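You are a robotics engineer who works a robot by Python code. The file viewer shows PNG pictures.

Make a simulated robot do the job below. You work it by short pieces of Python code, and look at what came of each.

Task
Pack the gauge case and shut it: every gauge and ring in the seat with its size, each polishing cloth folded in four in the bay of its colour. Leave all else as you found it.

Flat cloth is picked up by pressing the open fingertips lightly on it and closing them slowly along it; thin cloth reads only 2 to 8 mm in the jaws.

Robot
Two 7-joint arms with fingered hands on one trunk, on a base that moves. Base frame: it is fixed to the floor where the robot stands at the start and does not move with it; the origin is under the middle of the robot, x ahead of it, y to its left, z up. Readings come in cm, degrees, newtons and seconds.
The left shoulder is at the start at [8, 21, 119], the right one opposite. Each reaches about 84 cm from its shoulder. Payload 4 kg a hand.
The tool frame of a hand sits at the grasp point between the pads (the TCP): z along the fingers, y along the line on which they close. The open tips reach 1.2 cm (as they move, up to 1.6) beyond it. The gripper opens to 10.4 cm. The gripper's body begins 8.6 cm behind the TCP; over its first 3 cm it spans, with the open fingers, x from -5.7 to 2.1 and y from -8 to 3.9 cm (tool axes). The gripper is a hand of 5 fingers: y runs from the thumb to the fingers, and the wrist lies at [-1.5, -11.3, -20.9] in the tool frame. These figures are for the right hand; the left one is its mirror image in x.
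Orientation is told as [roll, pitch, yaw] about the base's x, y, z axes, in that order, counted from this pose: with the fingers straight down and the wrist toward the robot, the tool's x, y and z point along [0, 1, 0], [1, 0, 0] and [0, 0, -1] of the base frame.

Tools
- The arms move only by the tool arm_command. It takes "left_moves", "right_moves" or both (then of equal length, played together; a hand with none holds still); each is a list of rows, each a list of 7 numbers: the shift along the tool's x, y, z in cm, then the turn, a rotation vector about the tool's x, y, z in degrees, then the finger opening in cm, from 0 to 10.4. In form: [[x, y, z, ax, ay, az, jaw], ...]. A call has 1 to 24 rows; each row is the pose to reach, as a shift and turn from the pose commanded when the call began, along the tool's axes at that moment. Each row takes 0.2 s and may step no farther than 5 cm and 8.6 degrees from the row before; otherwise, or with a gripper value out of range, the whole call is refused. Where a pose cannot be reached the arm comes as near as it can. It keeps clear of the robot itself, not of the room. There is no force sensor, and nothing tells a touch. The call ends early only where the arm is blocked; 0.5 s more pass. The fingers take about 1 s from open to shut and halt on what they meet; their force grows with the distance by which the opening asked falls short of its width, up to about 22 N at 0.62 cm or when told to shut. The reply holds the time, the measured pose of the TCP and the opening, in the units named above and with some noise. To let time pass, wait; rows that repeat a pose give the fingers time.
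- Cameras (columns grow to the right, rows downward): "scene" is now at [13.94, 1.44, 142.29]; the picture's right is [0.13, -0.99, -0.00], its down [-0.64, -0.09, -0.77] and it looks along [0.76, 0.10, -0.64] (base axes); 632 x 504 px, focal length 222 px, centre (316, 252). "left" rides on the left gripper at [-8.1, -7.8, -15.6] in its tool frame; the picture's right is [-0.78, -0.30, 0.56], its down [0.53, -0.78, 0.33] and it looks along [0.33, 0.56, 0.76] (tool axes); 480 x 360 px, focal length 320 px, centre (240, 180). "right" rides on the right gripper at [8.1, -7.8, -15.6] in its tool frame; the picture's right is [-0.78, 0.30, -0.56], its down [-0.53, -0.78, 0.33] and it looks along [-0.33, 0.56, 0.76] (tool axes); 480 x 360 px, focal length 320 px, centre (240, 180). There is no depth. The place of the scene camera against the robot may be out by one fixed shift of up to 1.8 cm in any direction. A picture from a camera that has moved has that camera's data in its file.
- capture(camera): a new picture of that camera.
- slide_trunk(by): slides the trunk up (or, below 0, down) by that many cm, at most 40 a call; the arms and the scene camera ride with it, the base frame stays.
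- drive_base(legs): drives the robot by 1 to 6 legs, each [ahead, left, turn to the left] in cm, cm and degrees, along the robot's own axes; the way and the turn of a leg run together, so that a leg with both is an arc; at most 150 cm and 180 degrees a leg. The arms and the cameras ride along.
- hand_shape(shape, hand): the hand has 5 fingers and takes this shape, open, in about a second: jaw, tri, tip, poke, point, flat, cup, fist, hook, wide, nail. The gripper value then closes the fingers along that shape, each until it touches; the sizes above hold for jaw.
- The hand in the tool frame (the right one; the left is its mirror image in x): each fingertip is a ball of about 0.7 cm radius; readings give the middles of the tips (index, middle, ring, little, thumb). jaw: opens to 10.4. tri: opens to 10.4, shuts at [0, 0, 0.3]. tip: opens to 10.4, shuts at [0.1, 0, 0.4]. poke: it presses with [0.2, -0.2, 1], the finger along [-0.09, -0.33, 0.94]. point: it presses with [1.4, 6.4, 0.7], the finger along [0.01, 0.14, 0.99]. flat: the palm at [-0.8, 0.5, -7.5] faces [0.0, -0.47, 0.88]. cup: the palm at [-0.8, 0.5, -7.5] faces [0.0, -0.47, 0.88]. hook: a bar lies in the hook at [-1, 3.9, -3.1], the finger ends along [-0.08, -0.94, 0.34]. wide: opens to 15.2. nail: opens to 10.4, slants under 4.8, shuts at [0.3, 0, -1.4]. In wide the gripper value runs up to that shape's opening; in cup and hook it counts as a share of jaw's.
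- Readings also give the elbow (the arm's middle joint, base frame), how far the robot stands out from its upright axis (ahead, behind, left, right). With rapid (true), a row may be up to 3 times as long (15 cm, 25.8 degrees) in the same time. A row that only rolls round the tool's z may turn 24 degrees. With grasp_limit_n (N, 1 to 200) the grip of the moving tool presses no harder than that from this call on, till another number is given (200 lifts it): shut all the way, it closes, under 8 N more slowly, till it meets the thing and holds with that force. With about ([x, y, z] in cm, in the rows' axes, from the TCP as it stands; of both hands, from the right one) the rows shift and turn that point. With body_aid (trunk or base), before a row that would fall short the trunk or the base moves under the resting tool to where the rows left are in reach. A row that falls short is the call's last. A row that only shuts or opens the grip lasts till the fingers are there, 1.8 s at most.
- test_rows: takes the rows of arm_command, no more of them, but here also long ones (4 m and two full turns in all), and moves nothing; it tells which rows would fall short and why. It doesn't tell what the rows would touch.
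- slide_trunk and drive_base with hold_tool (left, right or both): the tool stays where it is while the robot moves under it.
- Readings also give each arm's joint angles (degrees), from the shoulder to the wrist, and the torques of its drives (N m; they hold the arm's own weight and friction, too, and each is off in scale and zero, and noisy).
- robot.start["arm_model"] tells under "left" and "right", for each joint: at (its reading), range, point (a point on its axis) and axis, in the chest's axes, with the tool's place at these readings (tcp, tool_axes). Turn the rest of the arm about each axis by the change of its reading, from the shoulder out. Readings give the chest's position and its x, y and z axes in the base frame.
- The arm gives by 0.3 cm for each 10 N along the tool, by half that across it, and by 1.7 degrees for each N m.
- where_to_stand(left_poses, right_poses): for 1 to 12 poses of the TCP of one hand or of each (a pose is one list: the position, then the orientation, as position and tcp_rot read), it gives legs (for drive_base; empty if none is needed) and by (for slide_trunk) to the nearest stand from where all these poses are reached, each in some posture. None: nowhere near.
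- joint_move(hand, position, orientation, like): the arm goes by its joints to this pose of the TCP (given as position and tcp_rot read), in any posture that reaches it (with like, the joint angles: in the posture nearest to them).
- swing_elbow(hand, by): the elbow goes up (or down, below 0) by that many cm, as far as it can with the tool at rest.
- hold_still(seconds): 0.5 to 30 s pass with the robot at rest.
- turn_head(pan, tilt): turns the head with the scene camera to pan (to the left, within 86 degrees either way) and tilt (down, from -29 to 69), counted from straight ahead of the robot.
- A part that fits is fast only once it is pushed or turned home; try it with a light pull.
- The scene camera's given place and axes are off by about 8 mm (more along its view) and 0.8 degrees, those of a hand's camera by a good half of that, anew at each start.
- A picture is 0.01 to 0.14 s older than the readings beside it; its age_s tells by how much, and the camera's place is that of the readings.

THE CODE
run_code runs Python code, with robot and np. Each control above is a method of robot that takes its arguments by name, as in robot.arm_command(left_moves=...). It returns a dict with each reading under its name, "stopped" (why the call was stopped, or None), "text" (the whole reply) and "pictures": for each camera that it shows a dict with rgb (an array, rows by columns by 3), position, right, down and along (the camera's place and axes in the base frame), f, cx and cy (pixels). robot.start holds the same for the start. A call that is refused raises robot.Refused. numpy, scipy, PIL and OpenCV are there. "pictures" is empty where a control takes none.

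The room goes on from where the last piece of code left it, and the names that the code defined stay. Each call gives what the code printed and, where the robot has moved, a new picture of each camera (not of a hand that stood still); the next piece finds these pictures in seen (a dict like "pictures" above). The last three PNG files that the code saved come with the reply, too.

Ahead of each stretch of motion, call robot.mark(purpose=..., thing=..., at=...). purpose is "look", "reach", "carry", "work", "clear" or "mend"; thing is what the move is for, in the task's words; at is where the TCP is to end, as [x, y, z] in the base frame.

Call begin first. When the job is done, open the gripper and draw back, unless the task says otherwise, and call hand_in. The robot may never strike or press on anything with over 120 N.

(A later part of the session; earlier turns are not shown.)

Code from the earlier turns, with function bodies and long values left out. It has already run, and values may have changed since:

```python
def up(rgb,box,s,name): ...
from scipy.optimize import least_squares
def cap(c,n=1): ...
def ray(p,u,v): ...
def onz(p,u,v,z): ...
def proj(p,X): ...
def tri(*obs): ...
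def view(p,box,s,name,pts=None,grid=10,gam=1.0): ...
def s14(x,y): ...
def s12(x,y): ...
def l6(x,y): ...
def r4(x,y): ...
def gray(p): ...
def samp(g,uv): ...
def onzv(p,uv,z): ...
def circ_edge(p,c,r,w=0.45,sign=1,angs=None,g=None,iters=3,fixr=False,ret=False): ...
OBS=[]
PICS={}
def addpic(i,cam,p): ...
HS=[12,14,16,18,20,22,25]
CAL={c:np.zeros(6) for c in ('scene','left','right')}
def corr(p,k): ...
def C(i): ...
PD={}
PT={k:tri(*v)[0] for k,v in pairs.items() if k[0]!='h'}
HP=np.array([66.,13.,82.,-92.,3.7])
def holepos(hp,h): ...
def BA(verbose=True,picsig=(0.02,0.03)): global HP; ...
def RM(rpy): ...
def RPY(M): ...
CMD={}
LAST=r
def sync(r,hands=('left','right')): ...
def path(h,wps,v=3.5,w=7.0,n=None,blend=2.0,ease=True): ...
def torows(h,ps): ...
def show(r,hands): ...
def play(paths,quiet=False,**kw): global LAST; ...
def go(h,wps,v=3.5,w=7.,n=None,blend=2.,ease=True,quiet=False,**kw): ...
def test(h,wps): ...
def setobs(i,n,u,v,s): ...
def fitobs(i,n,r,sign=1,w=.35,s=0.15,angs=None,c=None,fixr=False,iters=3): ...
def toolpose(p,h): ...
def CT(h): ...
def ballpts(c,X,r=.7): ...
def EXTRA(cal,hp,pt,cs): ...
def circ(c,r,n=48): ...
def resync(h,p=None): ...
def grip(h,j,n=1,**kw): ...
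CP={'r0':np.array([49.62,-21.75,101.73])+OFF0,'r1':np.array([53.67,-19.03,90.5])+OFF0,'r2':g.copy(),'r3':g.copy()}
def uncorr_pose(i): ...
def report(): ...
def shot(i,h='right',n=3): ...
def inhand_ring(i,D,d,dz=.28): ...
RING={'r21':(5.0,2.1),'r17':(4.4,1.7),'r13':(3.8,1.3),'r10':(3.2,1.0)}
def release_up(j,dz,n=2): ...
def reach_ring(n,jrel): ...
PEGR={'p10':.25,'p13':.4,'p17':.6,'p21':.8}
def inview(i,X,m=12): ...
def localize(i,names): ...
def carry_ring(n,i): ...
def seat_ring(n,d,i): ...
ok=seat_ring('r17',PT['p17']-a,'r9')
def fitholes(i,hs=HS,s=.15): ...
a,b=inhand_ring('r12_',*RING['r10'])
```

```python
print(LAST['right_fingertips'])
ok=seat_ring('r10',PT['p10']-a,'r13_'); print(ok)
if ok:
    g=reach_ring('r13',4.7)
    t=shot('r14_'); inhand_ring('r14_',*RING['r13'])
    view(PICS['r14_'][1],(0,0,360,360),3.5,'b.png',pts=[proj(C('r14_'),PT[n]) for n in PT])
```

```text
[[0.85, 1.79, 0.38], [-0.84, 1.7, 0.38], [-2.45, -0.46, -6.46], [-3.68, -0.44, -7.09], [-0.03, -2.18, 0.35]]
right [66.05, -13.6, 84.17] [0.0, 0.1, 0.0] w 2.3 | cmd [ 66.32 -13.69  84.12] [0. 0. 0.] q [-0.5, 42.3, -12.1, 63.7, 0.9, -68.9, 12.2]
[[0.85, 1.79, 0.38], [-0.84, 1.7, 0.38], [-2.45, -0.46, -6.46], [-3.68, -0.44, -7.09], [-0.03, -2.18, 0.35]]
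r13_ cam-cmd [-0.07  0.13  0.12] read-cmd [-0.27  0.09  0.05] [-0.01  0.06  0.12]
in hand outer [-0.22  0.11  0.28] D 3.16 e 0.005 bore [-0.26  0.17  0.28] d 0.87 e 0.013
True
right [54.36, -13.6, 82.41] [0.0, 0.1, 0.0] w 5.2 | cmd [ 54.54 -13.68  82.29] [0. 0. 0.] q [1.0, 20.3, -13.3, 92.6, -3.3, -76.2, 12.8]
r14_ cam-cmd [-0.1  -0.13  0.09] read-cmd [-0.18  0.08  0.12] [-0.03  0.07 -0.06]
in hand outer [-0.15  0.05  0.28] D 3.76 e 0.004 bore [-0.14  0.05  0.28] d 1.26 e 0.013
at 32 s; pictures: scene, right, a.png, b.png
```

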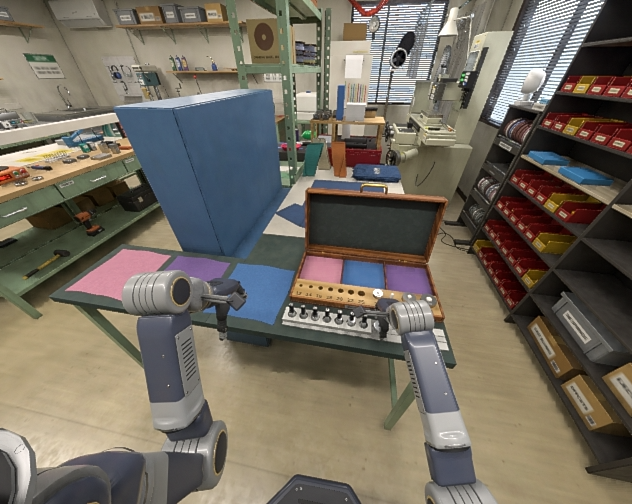

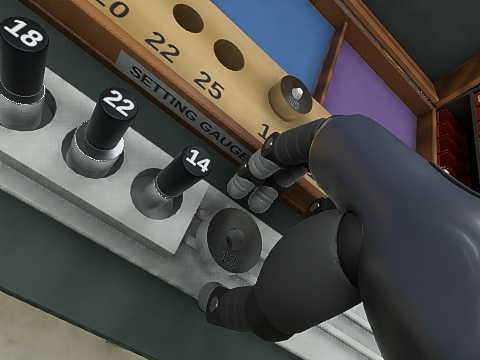

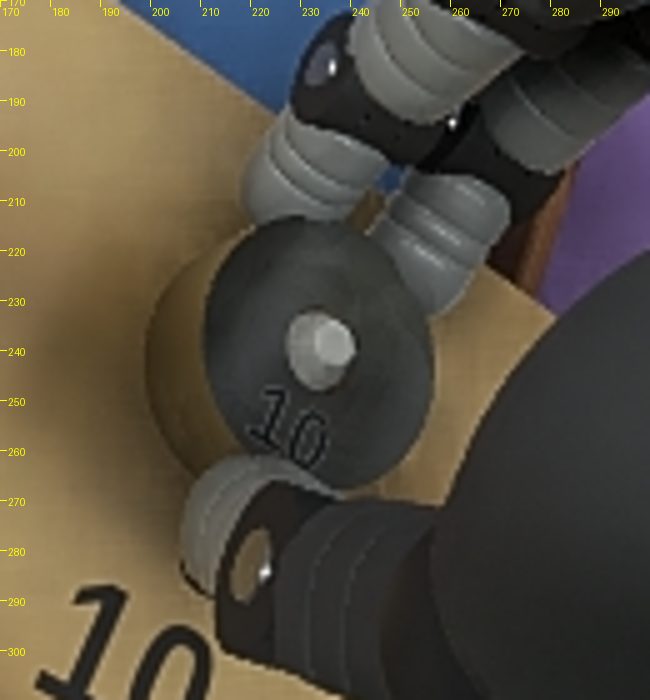

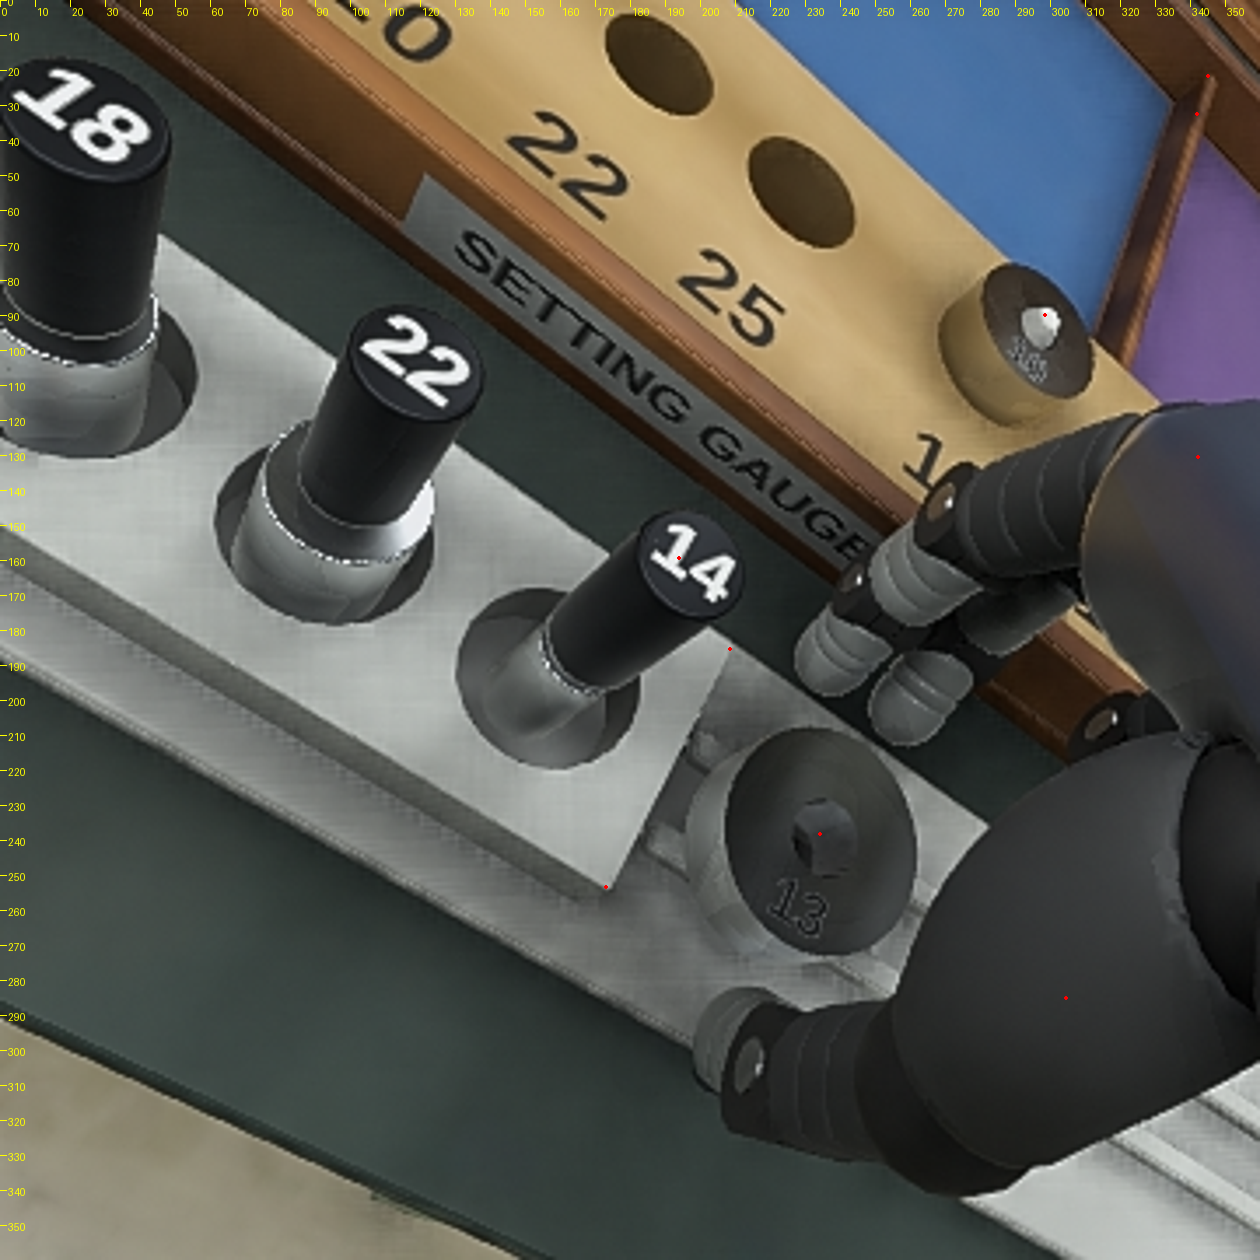

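```python
fitobs('r14_','r13',.65,w=.2,s=.3,sign=0); fitholes('r14_',(22,25))
setobs('r14_','rackFRtop',731/3.5,646/3.5,.5); setobs('r14_','rackNRtop',608/3.5,889/3.5,.5)
r=carry_ring('r13','r15')
shot('r16')
fitholes('r16',(22,25)); fitobs('r16','p10',.25,w=.15,sign=-1,s=.5)
s=BA(picsig=(0.08,0.04),verbose=False); localize('r16',None); print(CAL['right'],HP,[PT[n] for n in PEGR])
a,b=inhand_ring('r16',*RING['r13']); print('miss',PT['p13']-a)
view(PICS['r16'][1],(0,0,360,360),3,'a.png',pts=[proj(C('r16'),PT[n]) for n in PT])
```

```text
r14_ r13 [ 54.33 -13.79  82.59] d=1.270 e=0.013 n=60 shift [ 0.01 -0.13]
r14_ h25 [66.33 -8.29 82.83] d=2.604 e=0.008 n=60 shift [ 0.06 -0.16]
right [54.37, -13.6, 82.43] [0.0, 0.1, 0.0] w 3.01 | cmd [ 54.54 -13.68  82.29] [0. 0. 0.] q [1.0, 20.3, -13.3, 92.6, -3.3, -76.2, 12.8]
[[0.9, 1.97, 0.49], [-0.92, 2.13, 0.4], [-2.51, -0.71, -5.68], [-3.67, -0.79, -6.18], [-0.06, -2.56, 0.36]]
r15 cam-cmd [-0.09 -0.13  0.11] read-cmd [-0.17  0.08  0.14] [-0.01  0.04 -0.05]
in hand outer [-0.27  0.05  0.28] D 3.75 e 0.008 bore [-0.27  0.05  0.28] d 1.26 e 0.015
right [66.01, -18.42, 87.14] [0.1, 0.2, 0.0] w 2.81 | cmd [ 66.2  -18.31  87.  ] [0. 0. 0.] q [5.1, 43.6, -11.3, 67.6, 4.6, -73.7, 6.0]
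r16 cam-cmd [-0.17 -0.07  0.16] read-cmd [-0.19 -0.11  0.14] [-0.04  0.14  0.05]
r16 h25 [66.27 -8.13 82.83] d=2.613 e=0.005 n=60 shift [-0.  0.]
r16 p10 [ 66.02 -13.51  84.72] d=0.513 e=0.010 n=60 shift [ 0.06 -0.  ]
r16 true-cmd [-0.2  -0.09  0.14] res 0.37
[ 0.17 -0.03  0.28 -0.24  0.14 -0.31] [ 67.06  13.39  82.92 -92.29   3.59] [array([ 65.97, -13.51,  84.72]), array([ 65.77, -18.29,  84.73]), array([ 65.54, -23.76,  84.75]), array([ 65.31, -29.94,  84.73])]
in hand outer [-0.26  0.08  0.28] D 3.86 e 0.008 bore [-0.22  0.11  0.28] d 1.30 e 0.012
miss [ 0.03  0.02 -2.68]
at 35 s; pictures: scene, right, a.png
```

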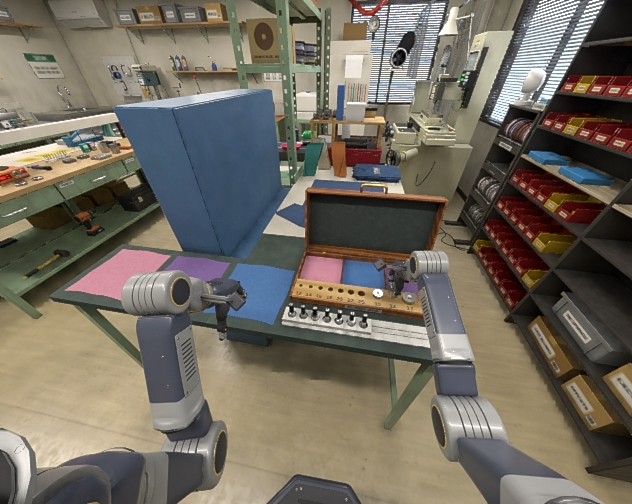

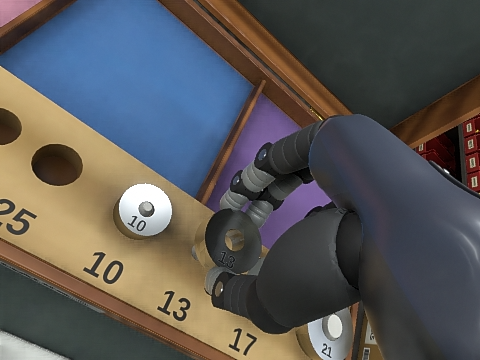

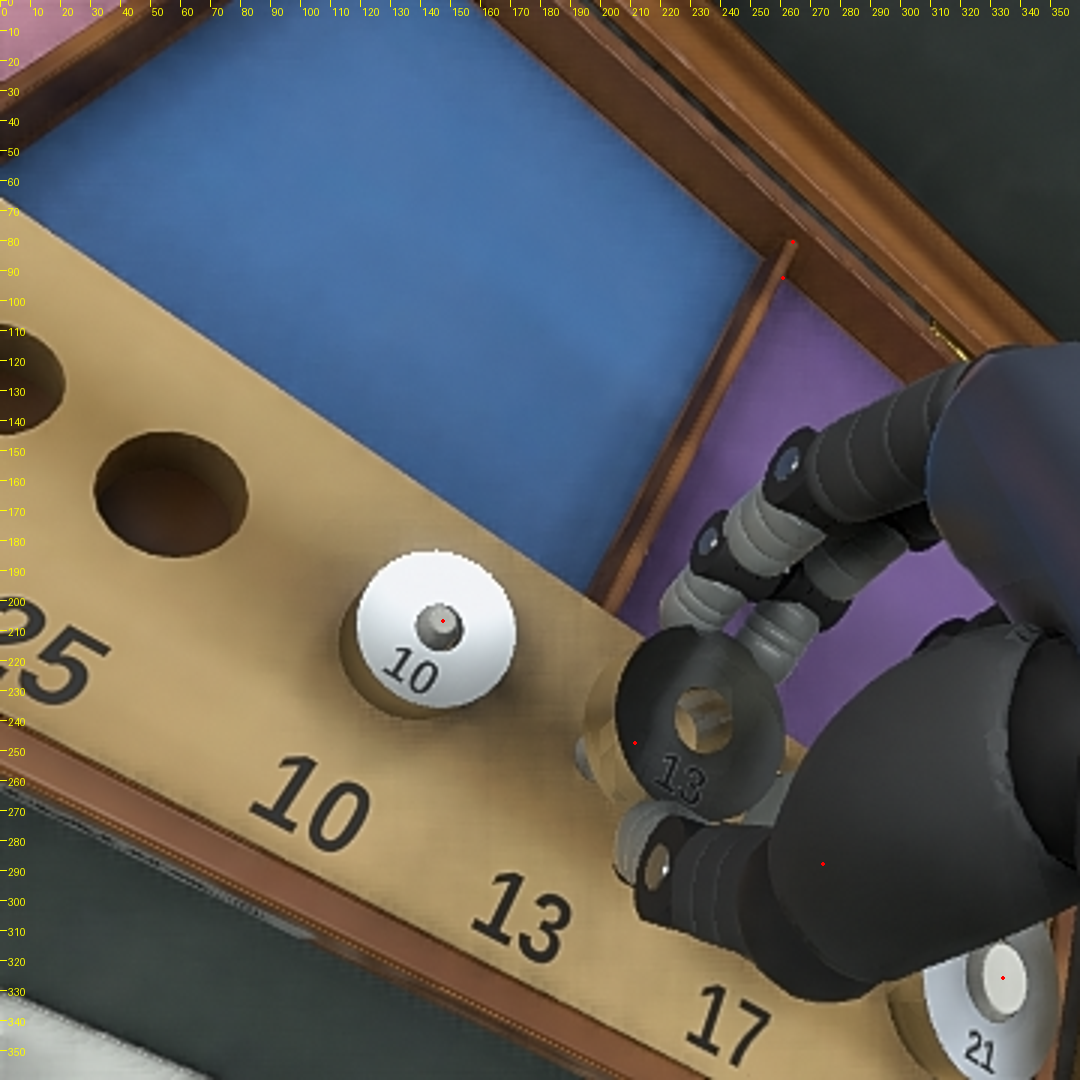

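```python
ok=seat_ring('r13',PT['p13']-a,'r17_'); print(ok)
# gauge tops: fit the black top face
for i in('r0','r1','r2','r3','r14_'):
    fitobs(i,'g14',.75,w=.25,sign=1,s=0,angs=np.arange(-110,30,4))
view(PICS['r14_'][1],(0,0,240,240),6,'b.png',gam=.7)
view(PICS['r3'][1],(0,30,130,170),9,'c.png',gam=.7)
```

```text
right [65.99, -18.44, 84.44] [0.0, 0.1, -0.1] w 2.78 | cmd [ 66.23 -18.29  84.12] [0. 0. 0.] q [5.0, 41.4, -11.4, 65.3, 4.0, -69.1, 6.0]
[[0.9, 1.97, 0.49], [-0.98, 1.88, 0.31], [-2.53, -0.45, -6.61], [-3.67, -0.56, -7.04], [-0.14, -2.5, 0.32]]
r17_ cam-cmd [-0.14 -0.12  0.11] read-cmd [-0.24 -0.15  0.32] [-0.04  0.08 -0.07]
in hand outer [-0.36  0.33  0.28] D 3.72 e 0.009 bore [-0.35  0.32  0.28] d 1.28 e 0.015
False
r0 g14 [54.44 -8.56 86.64] d=1.638 e=0.014 n=35 shift [-0.09 -0.01]
r1 g14 [54.51 -8.56 86.64] d=1.552 e=0.011 n=35 shift [-0.02 -0.01]
r2 g14 [54.54 -8.53 86.64] d=1.554 e=0.014 n=35 shift [0.01 0.01]
r3 g14 [54.55 -8.55 86.64] d=1.523 e=0.010 n=34 shift [ 0.02 -0.  ]
r14_ g14 [54.49 -8.67 86.64] d=1.330 e=0.038 n=35 shift [-0.04 -0.12]
at 36 s; pictures: scene, right, a.png, b.png, c.png
```

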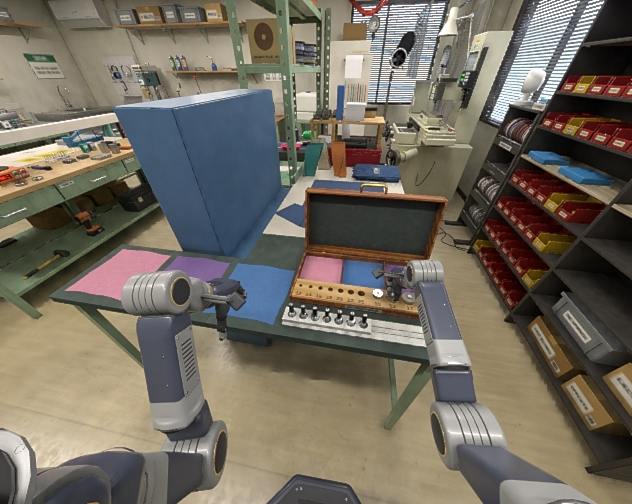

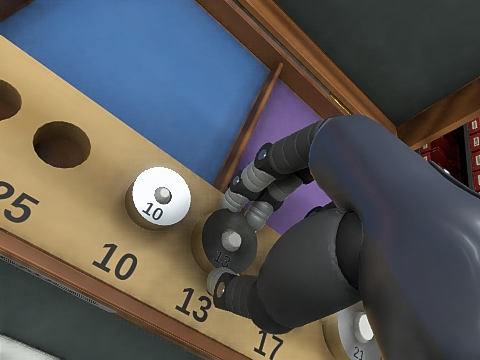

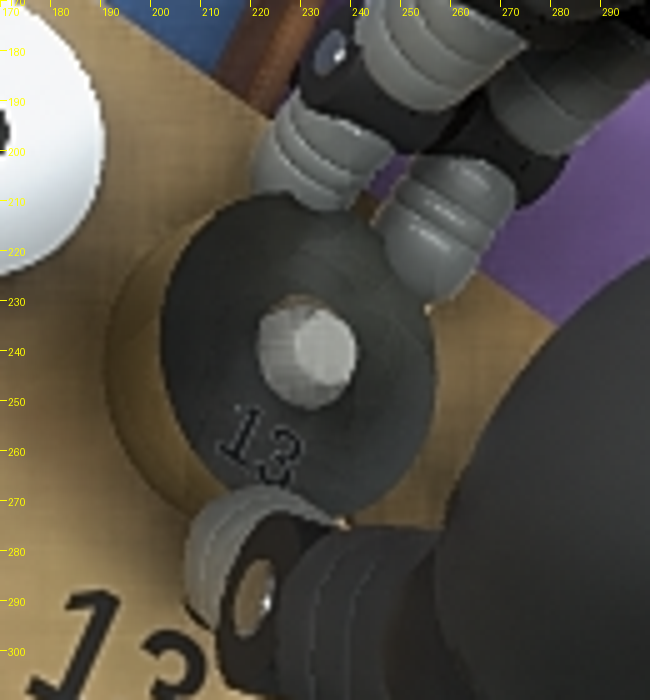

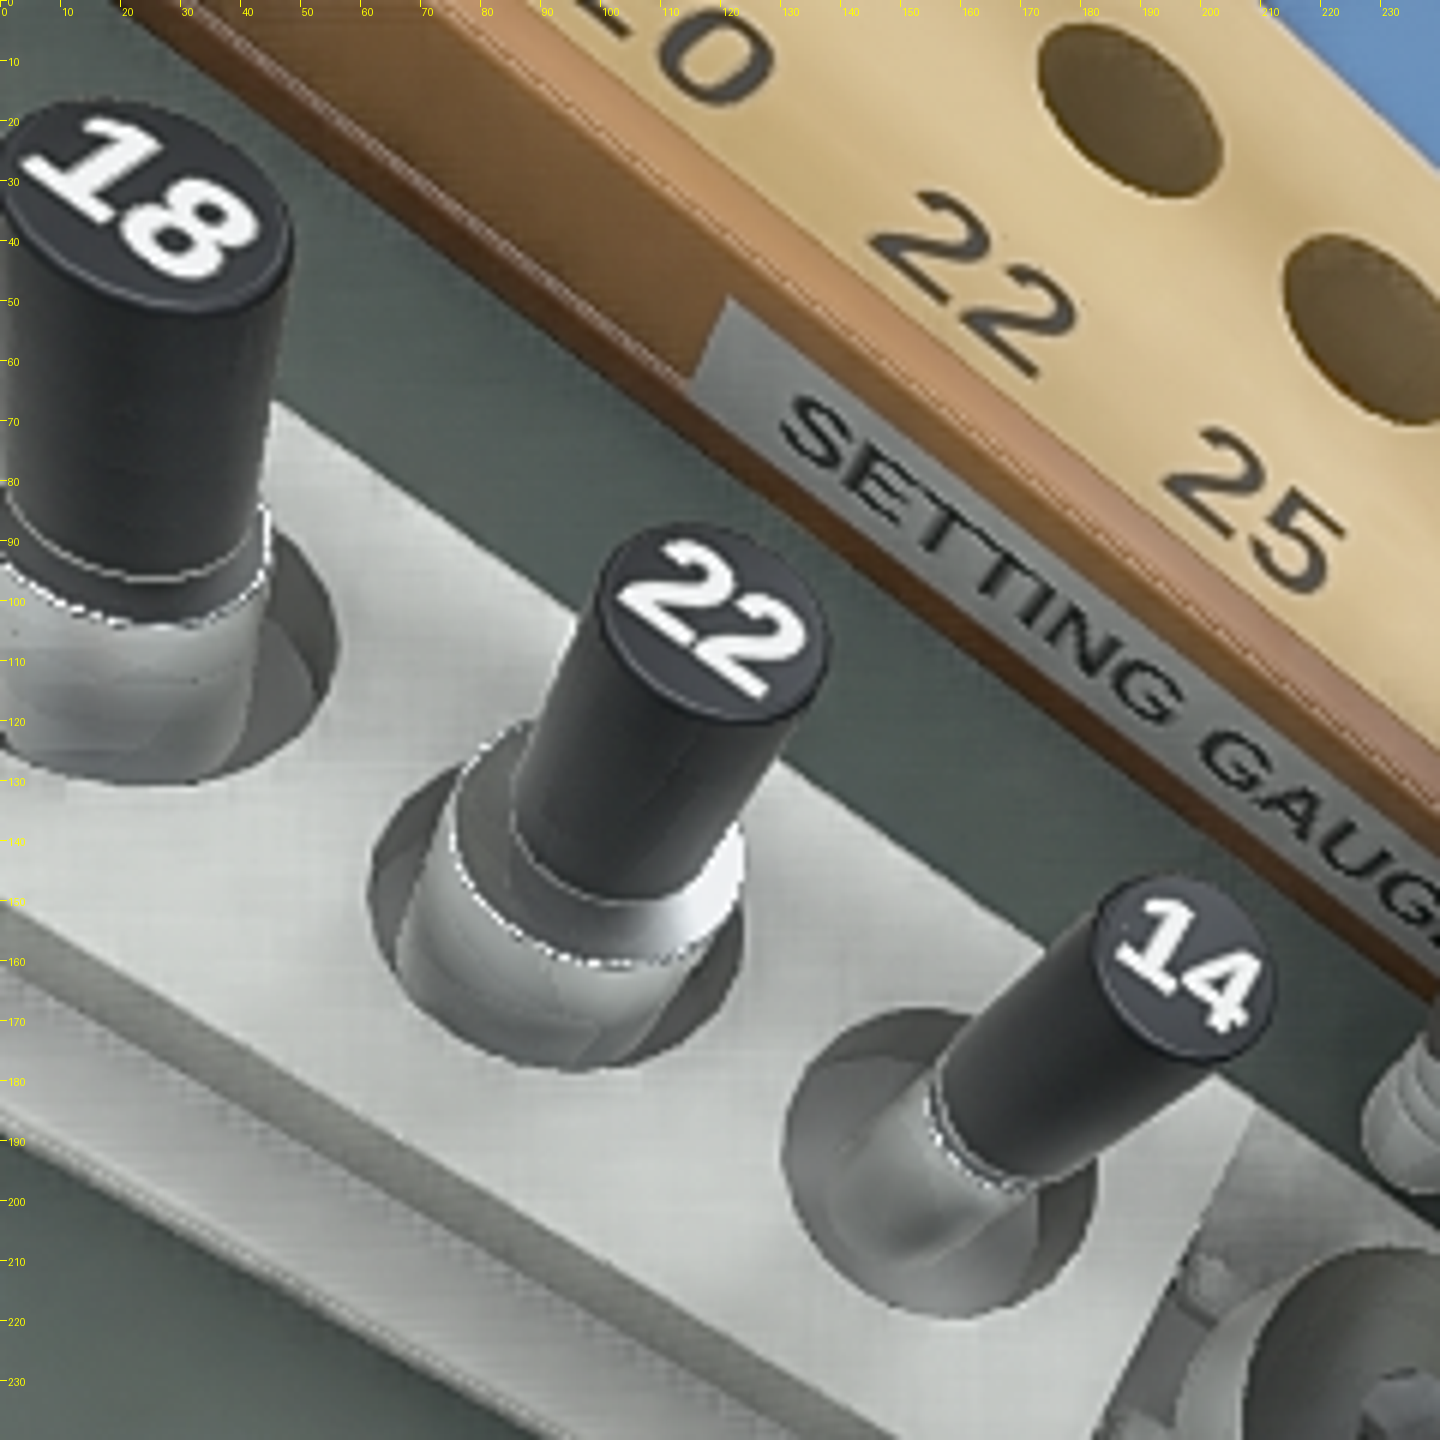

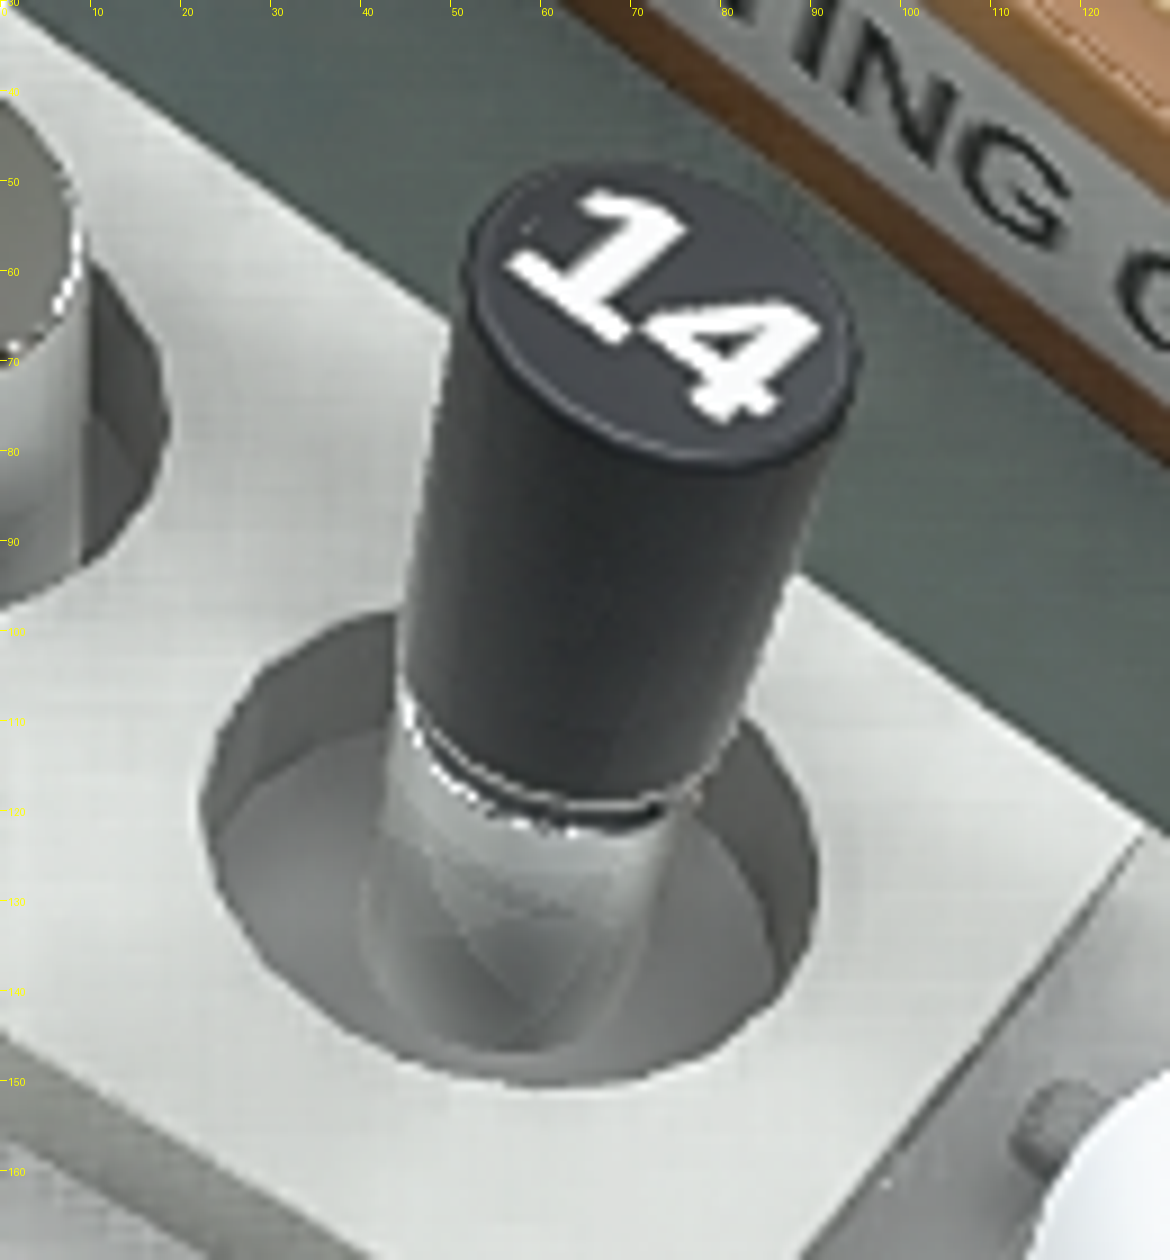

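```python
def gmodel(c,top,D,zs,zb,rh=.75):
    return np.vstack([circ([c[0],c[1],top],rh,36),circ([c[0],c[1],zs],D/2,36),circ([c[0],c[1],zb],D/2,36)])
for i in('r3','r14_','r1'):
    o=circ_edge(C(i),[54.5,-8.55,82.2],1.4,w=.3,sign=1,angs=np.r_[40:260:5]); print(i,o)
c14=PT['g14']
pts=proj(C('r3'),gmodel(c14,86.64,1.4,83.4,80.6))
view(PICS['r3'][1],(0,30,130,170),9,'c.png',gam=.7,pts=pts)
u=np.array([np.cos(np.radians(-92)),np.sin(np.radians(-92)),0])
pts=np.vstack([proj(C('r14_'),gmodel(c14-k*3.77*u,86.64,D,83.4,80.6)) for k,D in((0,1.4),(1,2.2),(2,1.8))])
view(PICS['r14_'][1],(0,0,240,240),6,'b.png',gam=.7,pts=pts)
view(PICS['r12_'][1],(0,110,170,240),8,'a.png',gam=.5,pts=np.vstack([proj(C('r12_'),circ(holepos(HP,h)-[0,0,2.2],h/20+.05)) for h in(20,22,25)]))
```

```text
r3 (array([54.41, -8.62, 82.2 ]), np.float64(1.4291188597018931), np.float64(0.007079896389389551), 44)
r14_ (array([54.41, -8.55, 82.2 ]), np.float64(1.4284666342571863), np.float64(0.007008005113182003), 44)
r1 (array([54.46, -8.62, 82.2 ]), np.float64(1.4336518710978776), np.float64(0.006515531595235324), 44)
at 36 s; pictures: c.png, b.png, a.png
```

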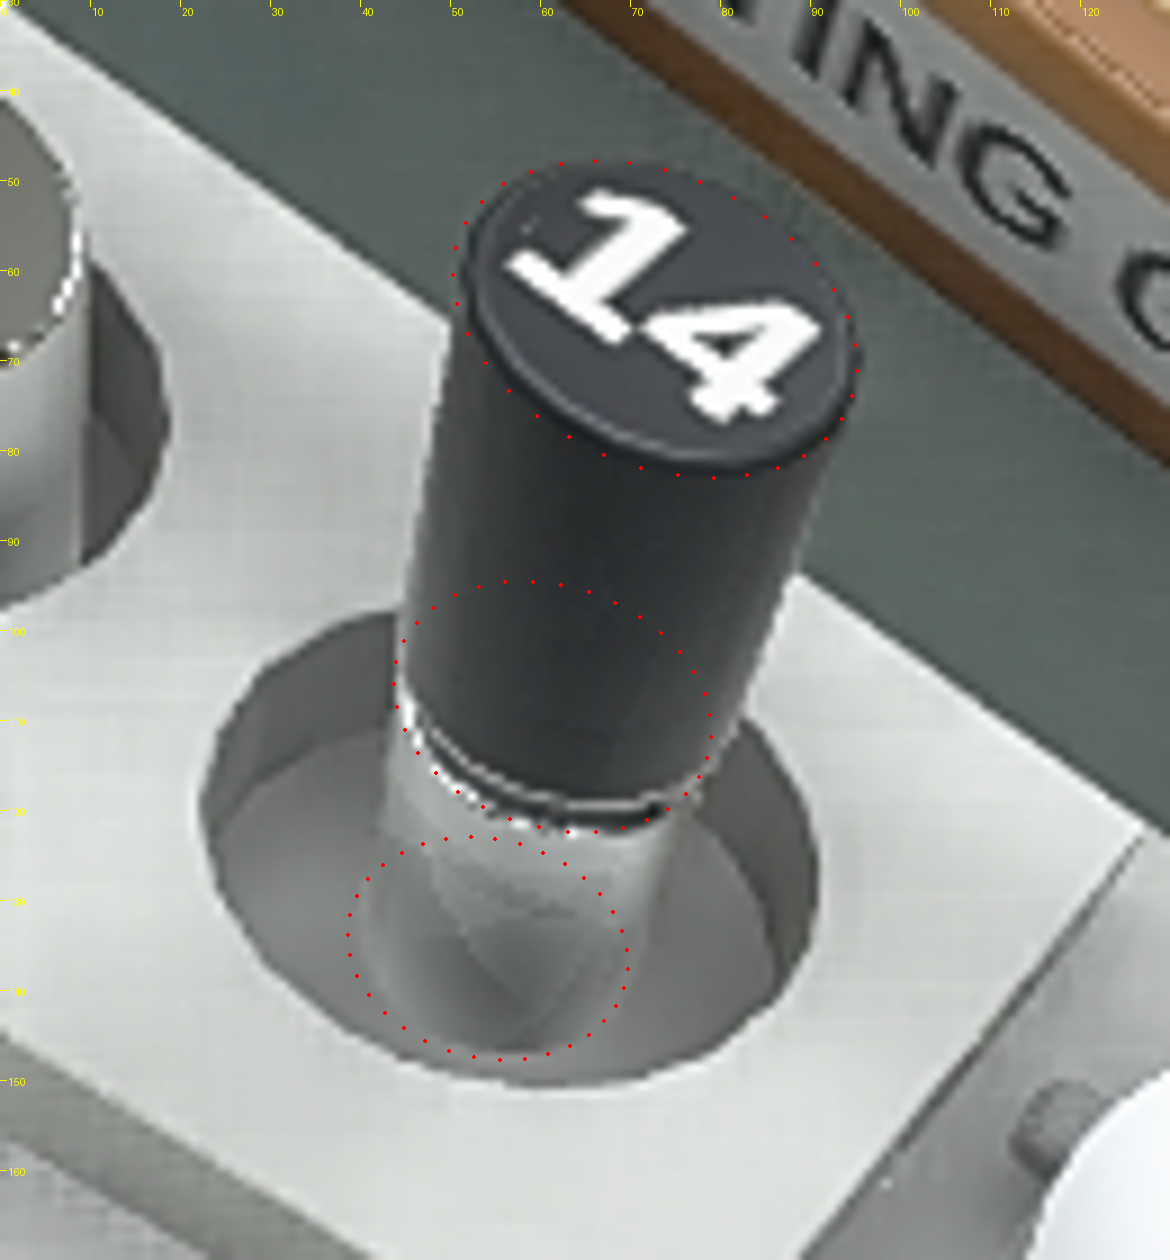

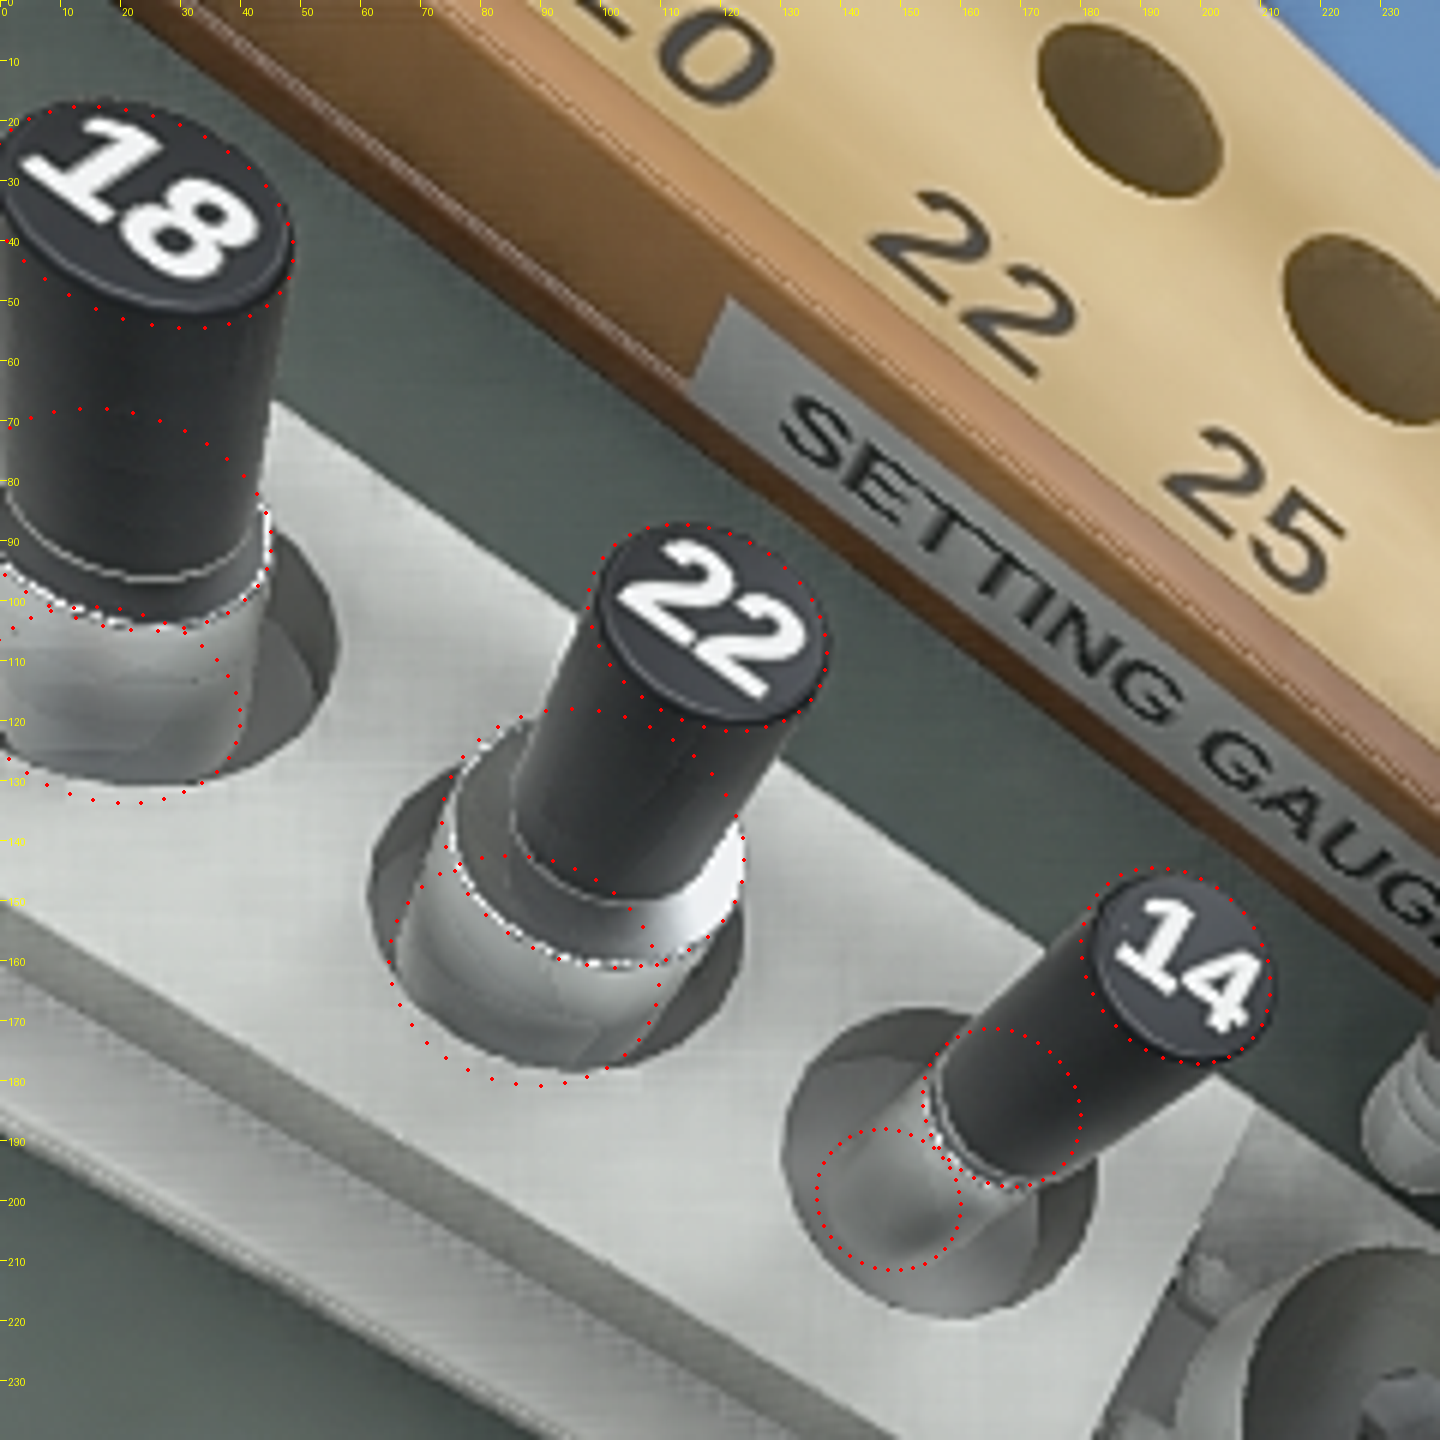

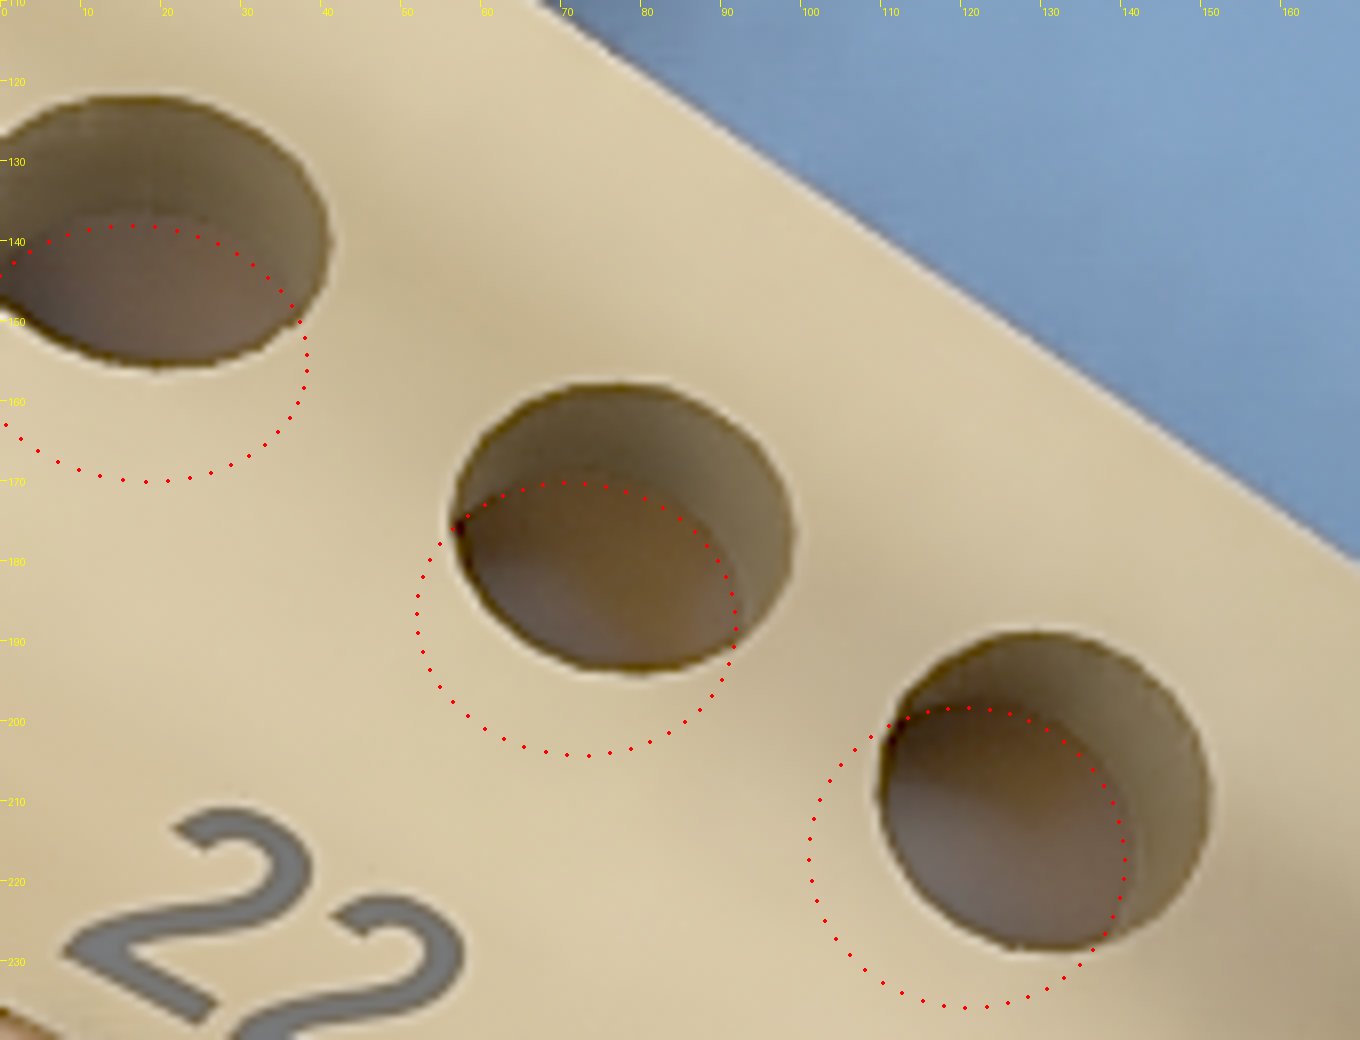

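```python
p=CMD['right'][0].copy()
robot.mark(purpose='clear',thing='ring 13',at=list(p+[0,0,4]))
grip('right',5.2,quiet=True)
g=PT['g25']*[1,1,0]+[.12,-.05,85.4]
robot.mark(purpose='reach',thing='gauge 25',at=list(g))
CMD['left'][1]=RM([0,0,0])
pr=path('right',[(p+[0,0,5.5],None,5.2),([g[0],g[1],91.5],None,3.4),([g[0],g[1],89],None,3.4)],v=3.5,blend=2.5)
pl=path('left',[([48,41,96],None,None)],n=len(pr))
r=play({'right':pr,'left':pl})
shot('r18'); shot('l1','left')
view(PICS['r18'][1],(0,0,360,360),3.5,'a.png',pts=[proj(C('r18'),PT[n]) for n in PT]+[proj(C('r18'),holepos(HP,h)) for h in HS])
```

```text
right [55.21, 6.42, 89.12] [0.0, 0.1, 0.0] w 3.33 | cmd [55.32  6.43 89.  ] [0. 0. 0.] q [-23.6, 42.1, -20.0, 75.9, -10.6, -87.8, 39.9]
left [47.92, 41.08, 96.06] [-0.1, 0.1, 0.1] w 10.39 | cmd [48. 41. 96.] [0. 0. 0.] q [28.0, 37.7, 12.0, 100.0, 15.9, -106.7, -30.7]
r18 cam-cmd [-0.02 -0.02  0.13] read-cmd [-0.11 -0.01  0.12] [-0.13 -0.03  0.08]
l1 cam-cmd [0.02 0.13 0.  ] read-cmd [-0.08  0.08  0.06] [ 0.09 -0.08 -0.05]
at 42 s; pictures: scene, right, left, a.png
```

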